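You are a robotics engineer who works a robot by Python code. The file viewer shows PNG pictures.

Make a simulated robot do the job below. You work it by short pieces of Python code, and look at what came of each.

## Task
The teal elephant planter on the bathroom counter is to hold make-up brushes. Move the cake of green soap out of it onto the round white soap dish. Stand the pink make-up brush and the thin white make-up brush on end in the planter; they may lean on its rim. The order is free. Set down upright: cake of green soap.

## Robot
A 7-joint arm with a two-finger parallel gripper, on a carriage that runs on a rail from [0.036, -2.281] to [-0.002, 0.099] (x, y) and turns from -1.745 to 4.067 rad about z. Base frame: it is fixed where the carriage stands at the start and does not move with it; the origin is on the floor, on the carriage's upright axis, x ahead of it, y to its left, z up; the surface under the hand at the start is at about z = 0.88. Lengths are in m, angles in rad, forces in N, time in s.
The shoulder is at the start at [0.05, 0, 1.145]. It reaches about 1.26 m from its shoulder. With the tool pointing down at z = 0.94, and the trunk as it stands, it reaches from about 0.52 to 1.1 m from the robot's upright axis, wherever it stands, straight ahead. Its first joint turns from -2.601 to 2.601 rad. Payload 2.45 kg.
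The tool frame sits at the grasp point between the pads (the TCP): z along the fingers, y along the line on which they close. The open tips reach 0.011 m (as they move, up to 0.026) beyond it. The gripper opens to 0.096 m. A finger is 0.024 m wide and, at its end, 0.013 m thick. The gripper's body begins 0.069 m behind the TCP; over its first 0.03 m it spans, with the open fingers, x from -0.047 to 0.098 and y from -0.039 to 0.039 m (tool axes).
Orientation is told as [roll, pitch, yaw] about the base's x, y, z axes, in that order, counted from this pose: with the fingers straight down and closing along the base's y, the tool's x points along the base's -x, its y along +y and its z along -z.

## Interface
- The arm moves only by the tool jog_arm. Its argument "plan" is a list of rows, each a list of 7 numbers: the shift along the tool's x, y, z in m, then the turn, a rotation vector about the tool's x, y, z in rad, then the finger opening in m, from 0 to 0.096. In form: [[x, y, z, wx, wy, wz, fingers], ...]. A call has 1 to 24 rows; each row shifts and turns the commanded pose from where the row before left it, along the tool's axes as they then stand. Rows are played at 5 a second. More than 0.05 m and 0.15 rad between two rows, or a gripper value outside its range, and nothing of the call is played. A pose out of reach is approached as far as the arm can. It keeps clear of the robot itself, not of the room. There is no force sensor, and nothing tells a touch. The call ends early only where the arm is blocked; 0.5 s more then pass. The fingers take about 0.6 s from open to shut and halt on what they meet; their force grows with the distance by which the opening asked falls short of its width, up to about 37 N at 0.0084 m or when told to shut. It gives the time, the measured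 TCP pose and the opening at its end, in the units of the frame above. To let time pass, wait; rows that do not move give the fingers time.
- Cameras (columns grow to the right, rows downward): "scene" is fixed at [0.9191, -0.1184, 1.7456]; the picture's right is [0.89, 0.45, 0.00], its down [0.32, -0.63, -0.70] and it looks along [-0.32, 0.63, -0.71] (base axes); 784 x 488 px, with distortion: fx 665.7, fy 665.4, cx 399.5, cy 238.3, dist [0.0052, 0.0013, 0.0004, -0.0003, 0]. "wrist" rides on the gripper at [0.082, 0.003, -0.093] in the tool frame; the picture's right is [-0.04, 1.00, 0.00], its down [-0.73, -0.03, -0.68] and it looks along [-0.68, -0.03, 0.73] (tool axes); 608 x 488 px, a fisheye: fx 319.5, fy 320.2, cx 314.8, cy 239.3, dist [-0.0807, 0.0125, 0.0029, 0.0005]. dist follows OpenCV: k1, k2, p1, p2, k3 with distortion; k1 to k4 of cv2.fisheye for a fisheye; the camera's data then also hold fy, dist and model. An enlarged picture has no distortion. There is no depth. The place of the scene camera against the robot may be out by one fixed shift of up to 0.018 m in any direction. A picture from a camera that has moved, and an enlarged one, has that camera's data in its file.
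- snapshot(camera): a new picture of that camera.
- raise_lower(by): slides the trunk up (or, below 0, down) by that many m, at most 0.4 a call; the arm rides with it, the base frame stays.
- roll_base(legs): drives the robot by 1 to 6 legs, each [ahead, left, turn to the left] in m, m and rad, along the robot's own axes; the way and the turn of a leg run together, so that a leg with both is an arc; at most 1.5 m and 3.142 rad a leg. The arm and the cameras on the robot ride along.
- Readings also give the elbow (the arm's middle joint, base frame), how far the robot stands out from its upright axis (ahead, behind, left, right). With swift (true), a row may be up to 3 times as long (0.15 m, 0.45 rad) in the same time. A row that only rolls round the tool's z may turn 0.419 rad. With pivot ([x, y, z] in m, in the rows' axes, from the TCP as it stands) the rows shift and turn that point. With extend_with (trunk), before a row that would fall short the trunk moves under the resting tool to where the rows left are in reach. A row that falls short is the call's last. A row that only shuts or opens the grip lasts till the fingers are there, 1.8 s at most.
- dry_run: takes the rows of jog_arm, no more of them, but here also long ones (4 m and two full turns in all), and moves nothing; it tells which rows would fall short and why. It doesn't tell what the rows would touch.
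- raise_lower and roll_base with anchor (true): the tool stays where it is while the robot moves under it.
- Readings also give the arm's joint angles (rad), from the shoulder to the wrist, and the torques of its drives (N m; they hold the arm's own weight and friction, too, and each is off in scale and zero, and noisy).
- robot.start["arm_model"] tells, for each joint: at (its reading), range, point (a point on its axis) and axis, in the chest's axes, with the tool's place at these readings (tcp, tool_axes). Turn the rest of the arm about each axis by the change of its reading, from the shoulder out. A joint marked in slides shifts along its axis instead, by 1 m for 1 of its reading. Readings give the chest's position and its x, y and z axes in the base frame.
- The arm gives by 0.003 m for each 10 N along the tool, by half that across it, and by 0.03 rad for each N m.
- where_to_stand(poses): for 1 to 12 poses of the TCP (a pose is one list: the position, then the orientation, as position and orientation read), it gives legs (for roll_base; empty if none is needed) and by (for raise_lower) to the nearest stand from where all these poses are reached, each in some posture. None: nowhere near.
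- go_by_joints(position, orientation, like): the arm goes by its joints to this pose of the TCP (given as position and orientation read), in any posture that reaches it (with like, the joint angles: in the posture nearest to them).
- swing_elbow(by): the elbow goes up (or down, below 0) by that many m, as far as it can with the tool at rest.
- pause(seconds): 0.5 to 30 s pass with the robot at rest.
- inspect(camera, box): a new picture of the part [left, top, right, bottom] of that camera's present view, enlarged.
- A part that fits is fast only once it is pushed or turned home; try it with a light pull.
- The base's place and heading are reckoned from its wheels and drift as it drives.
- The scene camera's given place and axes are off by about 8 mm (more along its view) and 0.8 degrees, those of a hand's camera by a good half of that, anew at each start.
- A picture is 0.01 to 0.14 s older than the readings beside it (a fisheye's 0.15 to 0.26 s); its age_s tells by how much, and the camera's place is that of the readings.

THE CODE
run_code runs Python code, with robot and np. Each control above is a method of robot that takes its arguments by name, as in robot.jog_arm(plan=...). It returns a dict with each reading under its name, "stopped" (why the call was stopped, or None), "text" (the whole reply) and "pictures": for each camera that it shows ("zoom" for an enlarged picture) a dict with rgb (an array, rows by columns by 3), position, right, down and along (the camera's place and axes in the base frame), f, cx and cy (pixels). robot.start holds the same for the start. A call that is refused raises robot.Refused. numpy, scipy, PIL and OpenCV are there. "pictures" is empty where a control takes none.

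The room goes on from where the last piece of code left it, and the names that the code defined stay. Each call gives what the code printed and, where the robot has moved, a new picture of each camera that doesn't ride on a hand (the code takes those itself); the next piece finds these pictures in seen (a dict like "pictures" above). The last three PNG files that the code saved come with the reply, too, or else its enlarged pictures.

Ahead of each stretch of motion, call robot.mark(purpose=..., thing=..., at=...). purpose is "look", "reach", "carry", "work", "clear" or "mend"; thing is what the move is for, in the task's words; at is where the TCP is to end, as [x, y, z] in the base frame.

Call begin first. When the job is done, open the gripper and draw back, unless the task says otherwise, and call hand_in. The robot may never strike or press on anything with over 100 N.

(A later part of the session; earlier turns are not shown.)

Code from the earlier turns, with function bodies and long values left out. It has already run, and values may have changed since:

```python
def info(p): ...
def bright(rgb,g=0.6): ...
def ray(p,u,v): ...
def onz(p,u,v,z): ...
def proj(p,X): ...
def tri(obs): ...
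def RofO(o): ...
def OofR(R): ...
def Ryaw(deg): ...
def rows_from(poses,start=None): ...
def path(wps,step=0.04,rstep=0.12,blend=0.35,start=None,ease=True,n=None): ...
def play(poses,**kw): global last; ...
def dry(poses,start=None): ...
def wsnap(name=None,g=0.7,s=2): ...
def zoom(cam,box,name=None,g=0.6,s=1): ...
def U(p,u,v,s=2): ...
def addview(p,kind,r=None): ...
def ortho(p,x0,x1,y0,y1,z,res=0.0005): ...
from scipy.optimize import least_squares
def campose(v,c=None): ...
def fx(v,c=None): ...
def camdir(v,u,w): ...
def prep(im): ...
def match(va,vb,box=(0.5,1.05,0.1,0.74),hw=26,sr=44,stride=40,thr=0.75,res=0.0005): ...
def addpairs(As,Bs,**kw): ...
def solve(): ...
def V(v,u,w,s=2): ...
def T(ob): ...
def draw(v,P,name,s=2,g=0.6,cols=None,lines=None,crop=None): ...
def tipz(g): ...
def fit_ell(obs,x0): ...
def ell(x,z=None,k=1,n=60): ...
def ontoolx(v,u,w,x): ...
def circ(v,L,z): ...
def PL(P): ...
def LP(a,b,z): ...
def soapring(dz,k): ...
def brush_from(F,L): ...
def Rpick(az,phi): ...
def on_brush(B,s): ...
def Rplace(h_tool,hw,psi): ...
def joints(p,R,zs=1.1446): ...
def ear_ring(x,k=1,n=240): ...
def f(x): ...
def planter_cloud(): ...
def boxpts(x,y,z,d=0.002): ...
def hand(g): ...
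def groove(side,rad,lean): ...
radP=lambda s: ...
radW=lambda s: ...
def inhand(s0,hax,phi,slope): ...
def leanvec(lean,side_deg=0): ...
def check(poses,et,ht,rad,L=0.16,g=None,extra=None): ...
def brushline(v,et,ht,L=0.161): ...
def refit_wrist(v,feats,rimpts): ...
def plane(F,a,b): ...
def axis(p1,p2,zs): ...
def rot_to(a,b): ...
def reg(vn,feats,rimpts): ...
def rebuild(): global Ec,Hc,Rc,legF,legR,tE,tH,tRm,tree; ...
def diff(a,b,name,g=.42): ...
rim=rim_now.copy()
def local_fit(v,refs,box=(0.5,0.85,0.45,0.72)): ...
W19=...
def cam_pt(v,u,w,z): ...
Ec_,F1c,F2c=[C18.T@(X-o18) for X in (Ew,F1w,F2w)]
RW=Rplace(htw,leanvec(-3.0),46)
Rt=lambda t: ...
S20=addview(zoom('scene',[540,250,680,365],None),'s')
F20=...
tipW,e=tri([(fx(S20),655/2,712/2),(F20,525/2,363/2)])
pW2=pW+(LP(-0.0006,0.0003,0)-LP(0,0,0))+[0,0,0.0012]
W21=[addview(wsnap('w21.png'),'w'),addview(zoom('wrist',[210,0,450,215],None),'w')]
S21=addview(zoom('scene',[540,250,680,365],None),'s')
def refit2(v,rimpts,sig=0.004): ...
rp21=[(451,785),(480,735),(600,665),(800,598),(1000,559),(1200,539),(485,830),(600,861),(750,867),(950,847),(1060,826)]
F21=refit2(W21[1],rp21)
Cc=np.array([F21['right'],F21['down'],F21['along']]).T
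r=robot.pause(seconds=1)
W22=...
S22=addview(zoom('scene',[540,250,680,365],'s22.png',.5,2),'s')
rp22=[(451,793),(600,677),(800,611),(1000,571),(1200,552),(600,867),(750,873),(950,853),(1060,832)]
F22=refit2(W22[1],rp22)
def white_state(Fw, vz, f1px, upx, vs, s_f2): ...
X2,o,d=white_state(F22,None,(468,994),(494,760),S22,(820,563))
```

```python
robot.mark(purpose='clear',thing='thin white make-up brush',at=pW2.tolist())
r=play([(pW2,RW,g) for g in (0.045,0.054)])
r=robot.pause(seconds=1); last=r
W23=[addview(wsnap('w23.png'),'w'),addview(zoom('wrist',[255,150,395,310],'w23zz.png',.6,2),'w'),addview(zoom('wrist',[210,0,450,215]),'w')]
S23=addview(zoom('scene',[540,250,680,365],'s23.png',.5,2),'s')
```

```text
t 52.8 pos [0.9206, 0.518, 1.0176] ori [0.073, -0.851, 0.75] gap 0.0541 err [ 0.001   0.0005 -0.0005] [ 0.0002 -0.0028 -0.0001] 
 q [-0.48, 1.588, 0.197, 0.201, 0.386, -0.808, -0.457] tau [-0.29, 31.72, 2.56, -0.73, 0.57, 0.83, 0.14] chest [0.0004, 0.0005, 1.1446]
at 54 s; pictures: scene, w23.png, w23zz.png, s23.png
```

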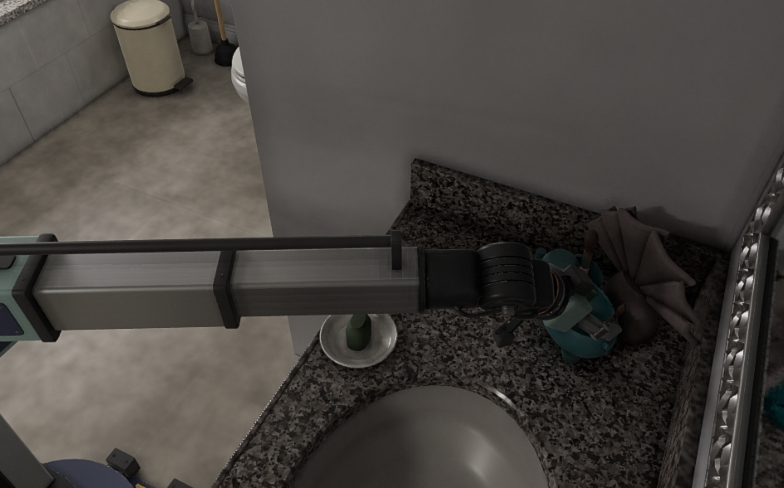

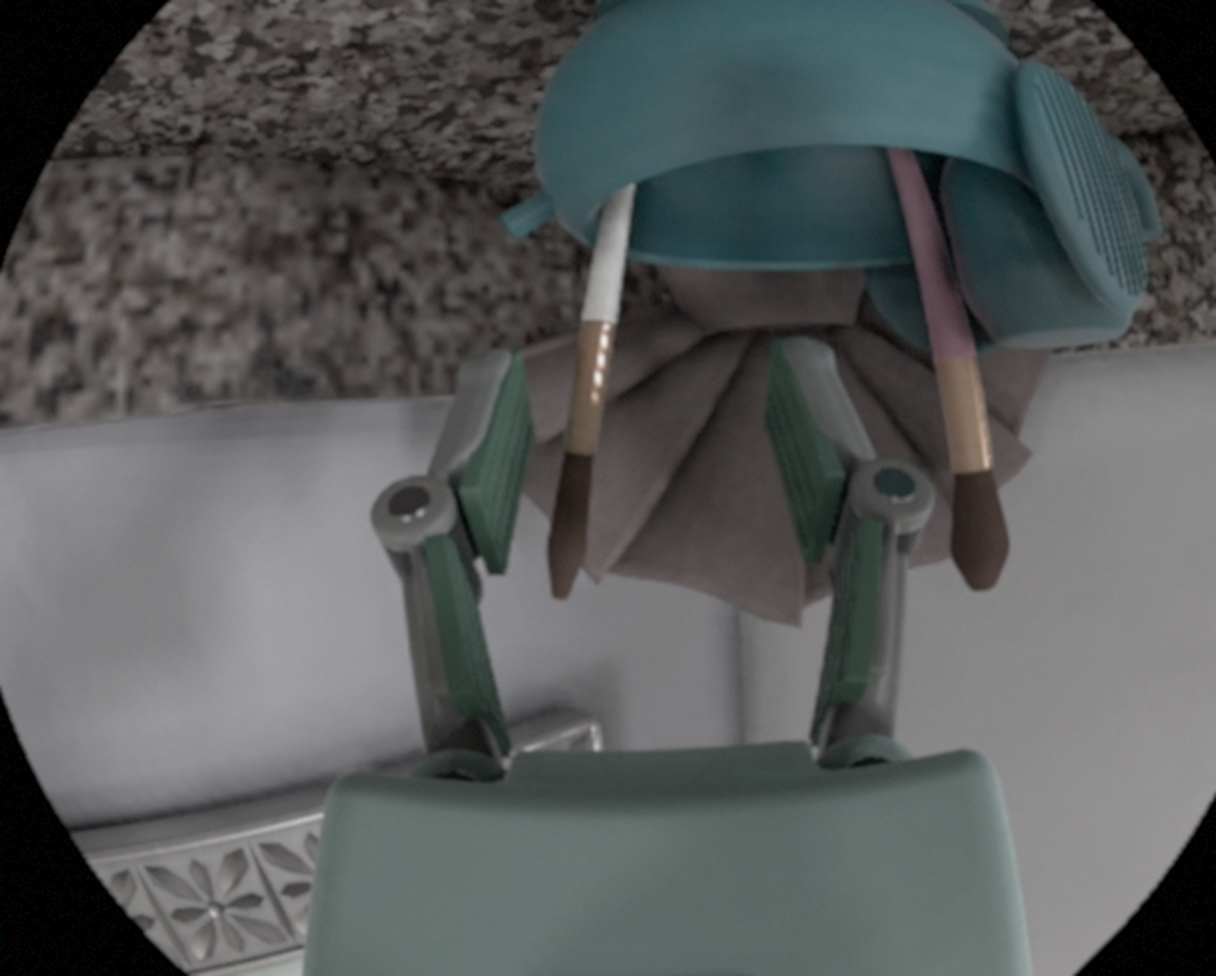

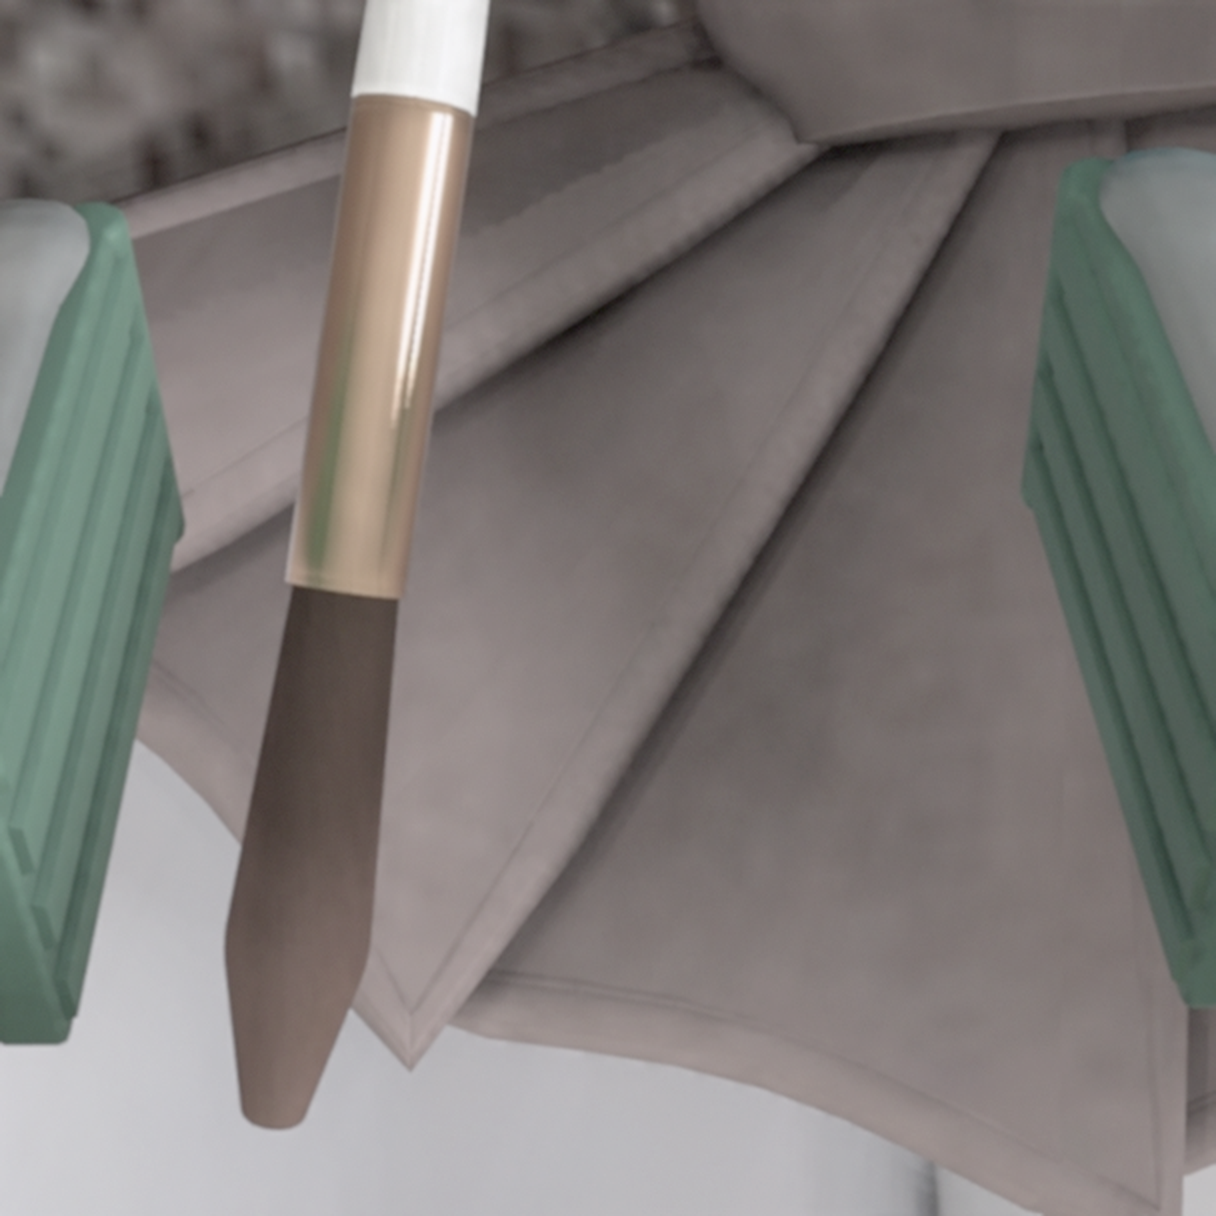

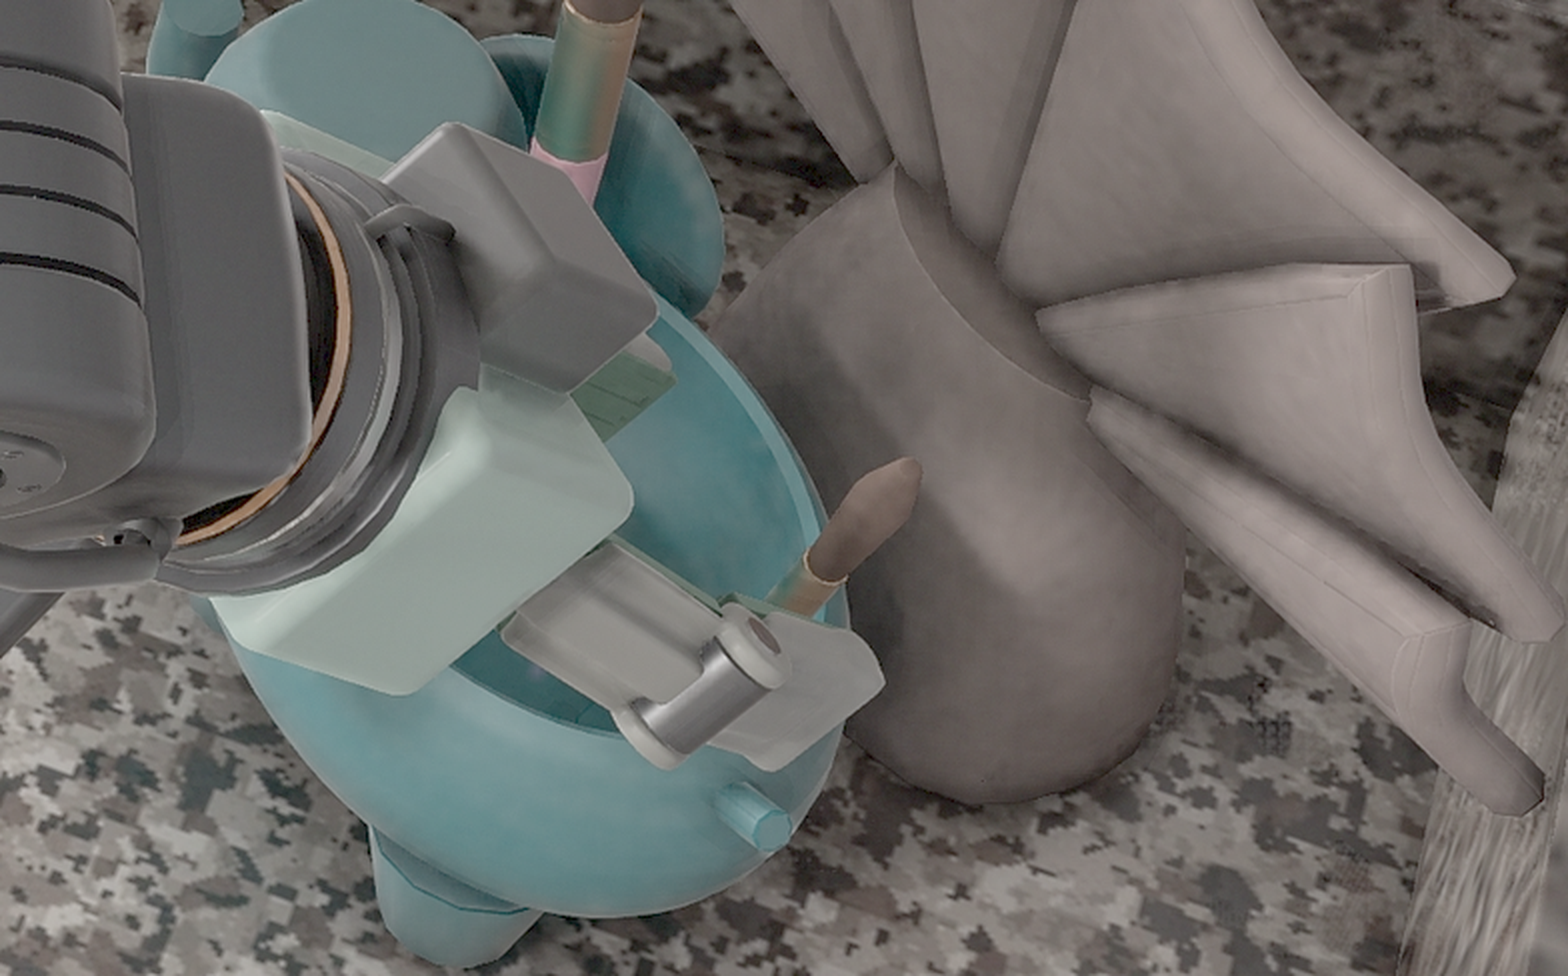

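```python
back=-RW[:,2]*0.6+RW[:,0]*0.2; back/=np.linalg.norm(back)
pe=pW2+back*0.17+[0,0,0.02]
robot.mark(purpose='clear',thing='thin white make-up brush',at=pe.tolist())
pp=[(pW2+back*d+[0,0,z],RW,g) for d,z,g in ((0.012,0,0.054),(0.038,0,0.058),(0.075,0.004,0.075),(0.115,0.011,0.096),(0.15,0.017,0.096),(0.17,0.02,0.096))]
r=play(pp)
Sa=zoom('scene',[500,215,690,370],None)
r=robot.pause(seconds=5); last=r
Sb=zoom('scene',[500,215,690,370],'fin.png',0.5,2); diff(Sa,Sb,'d.png',.5)
wf=wsnap('wf.png')
```

```text
t 55.5 pos [0.8148, 0.4016, 1.1036] ori [0.074, -0.849, 0.749] gap 0.096 err [ 0.0014 -0.0007 -0.0005] [-0.0007 -0.0009 -0.0003] 
 q [-0.403, 1.71, 0.127, 0.131, 0.41, -0.949, -0.487] tau [0.4, 26.55, 6.46, 3.31, 0.49, 0.69, 0.12] chest [0.0005, 0.0005, 1.1446]
at 61 s; pictures: scene, fin.png, d.png, wf.png
```

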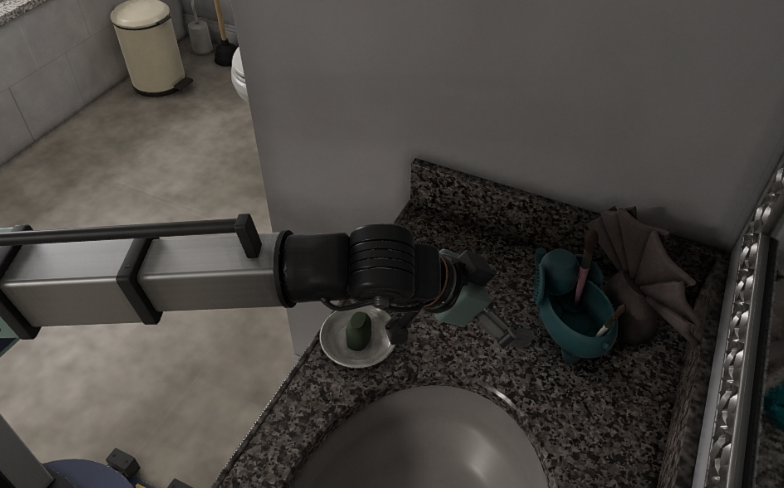

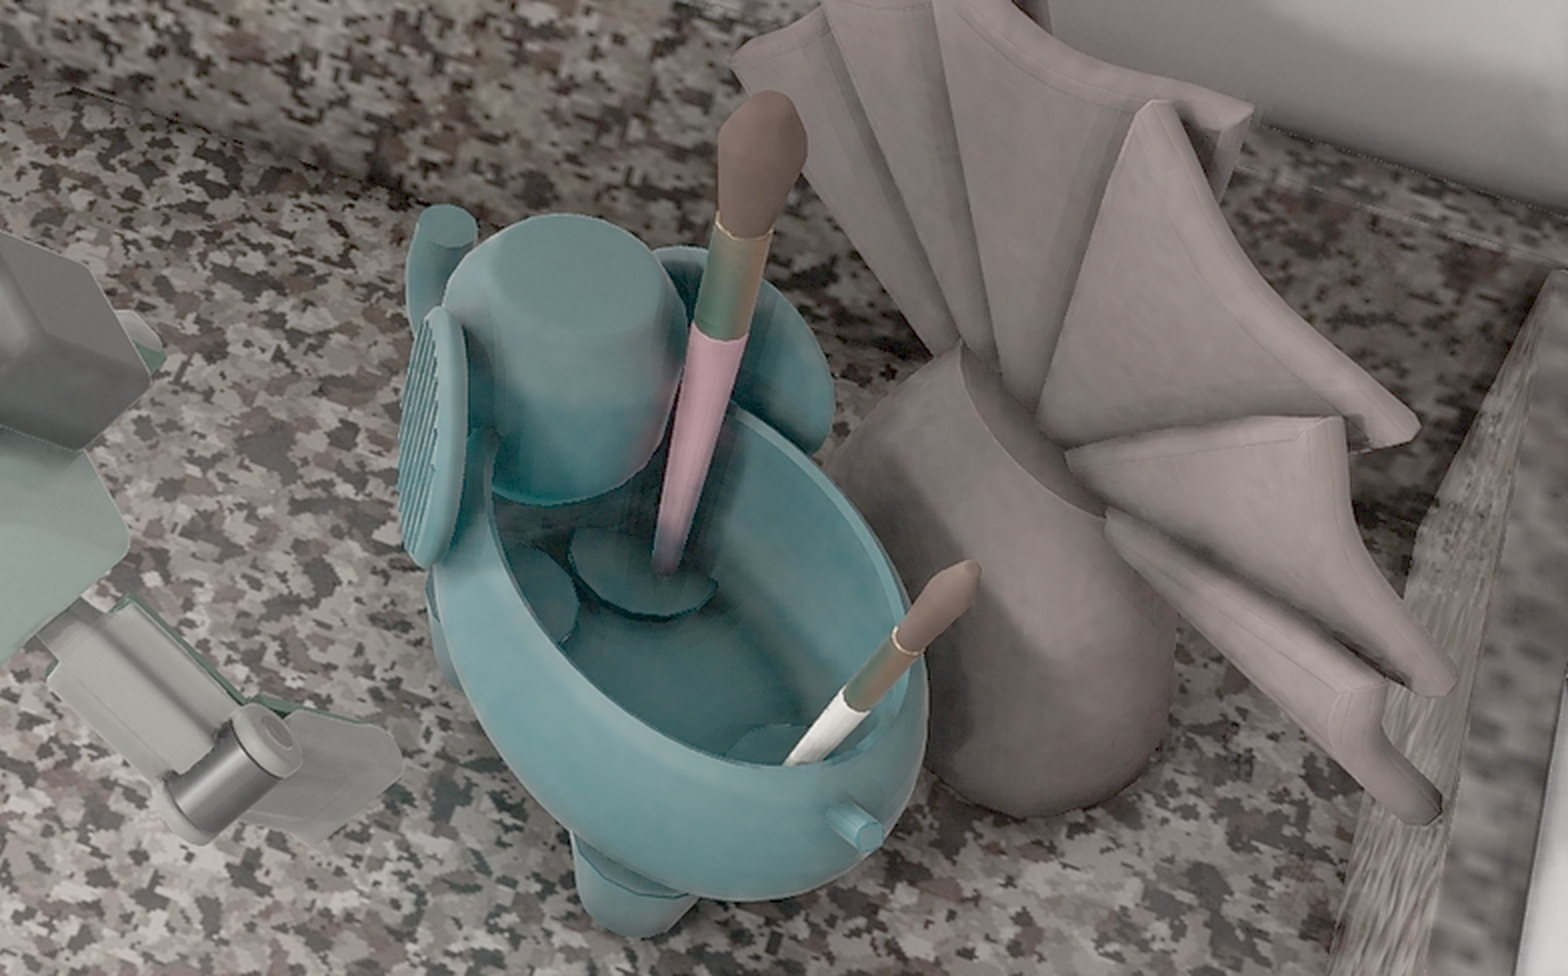

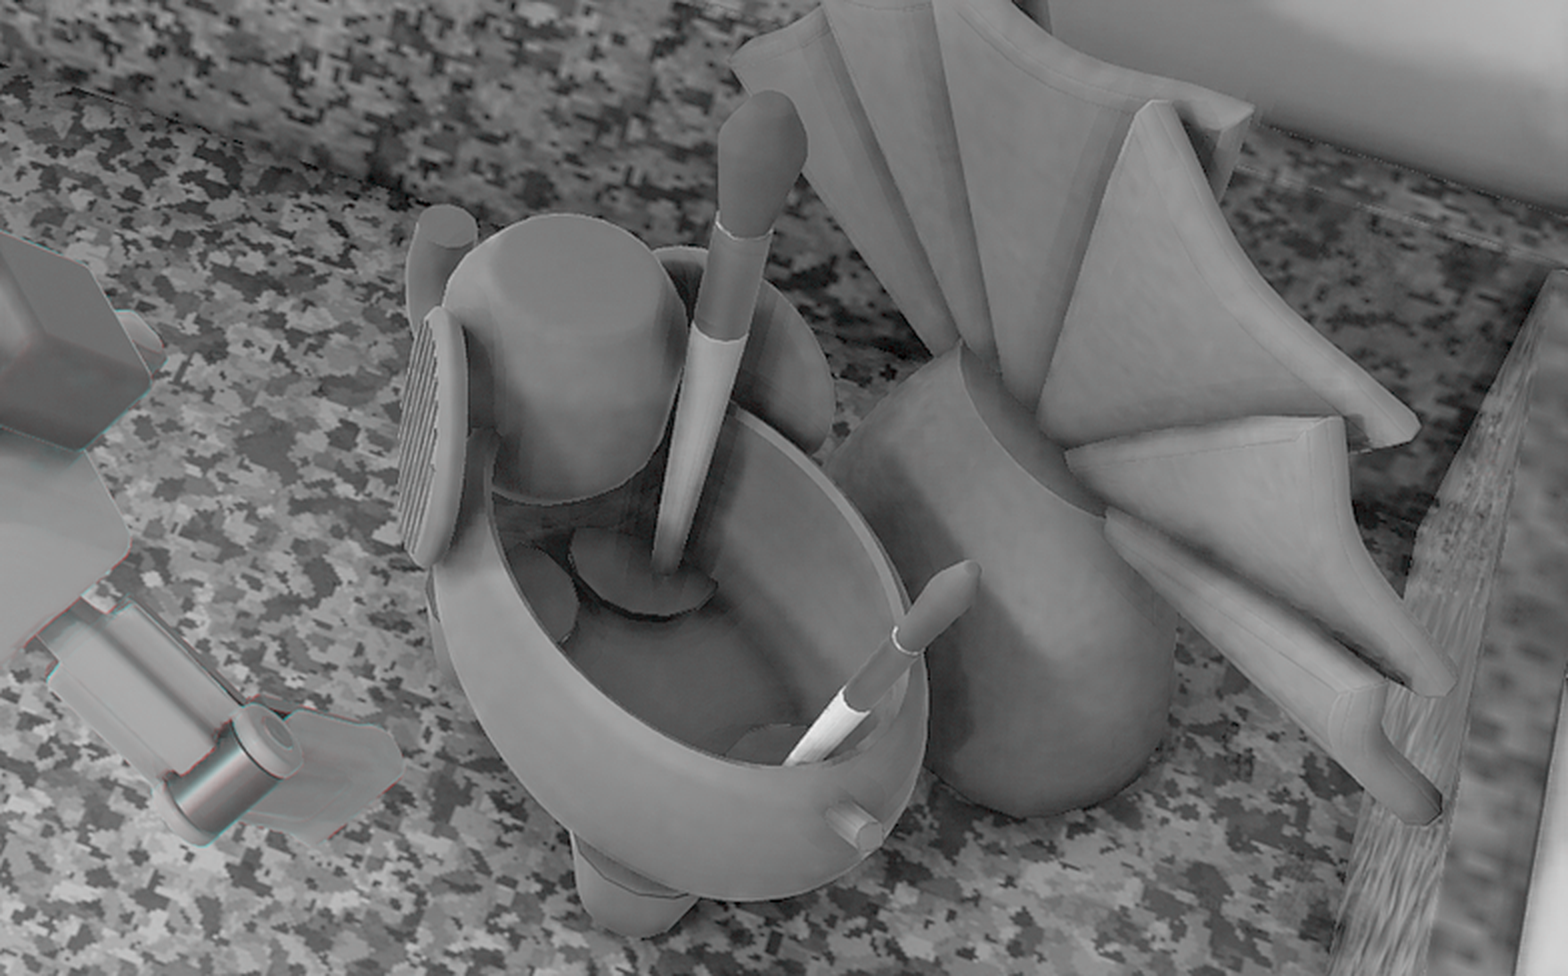

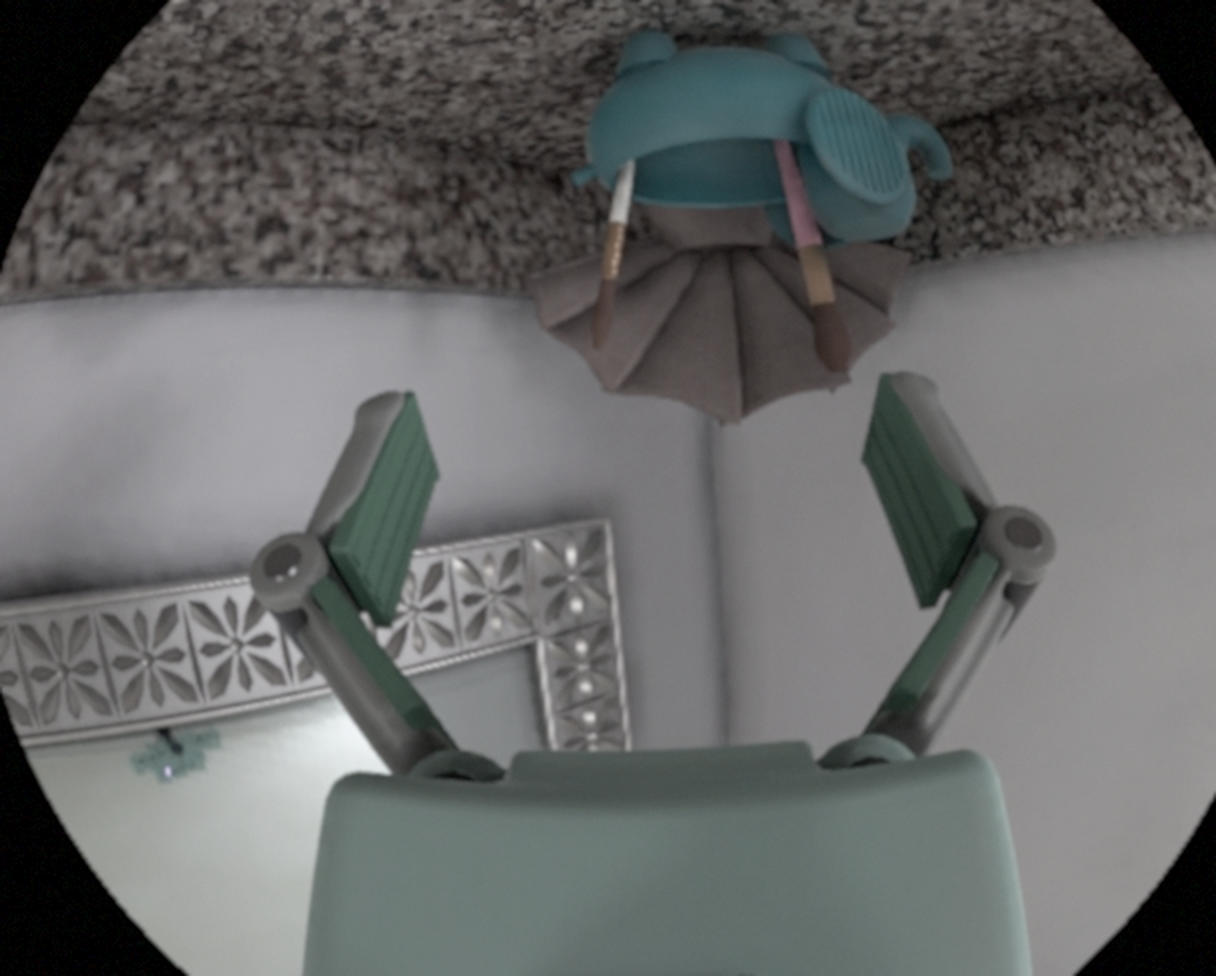

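Request:
hand_in()

```text
Handed in.
```

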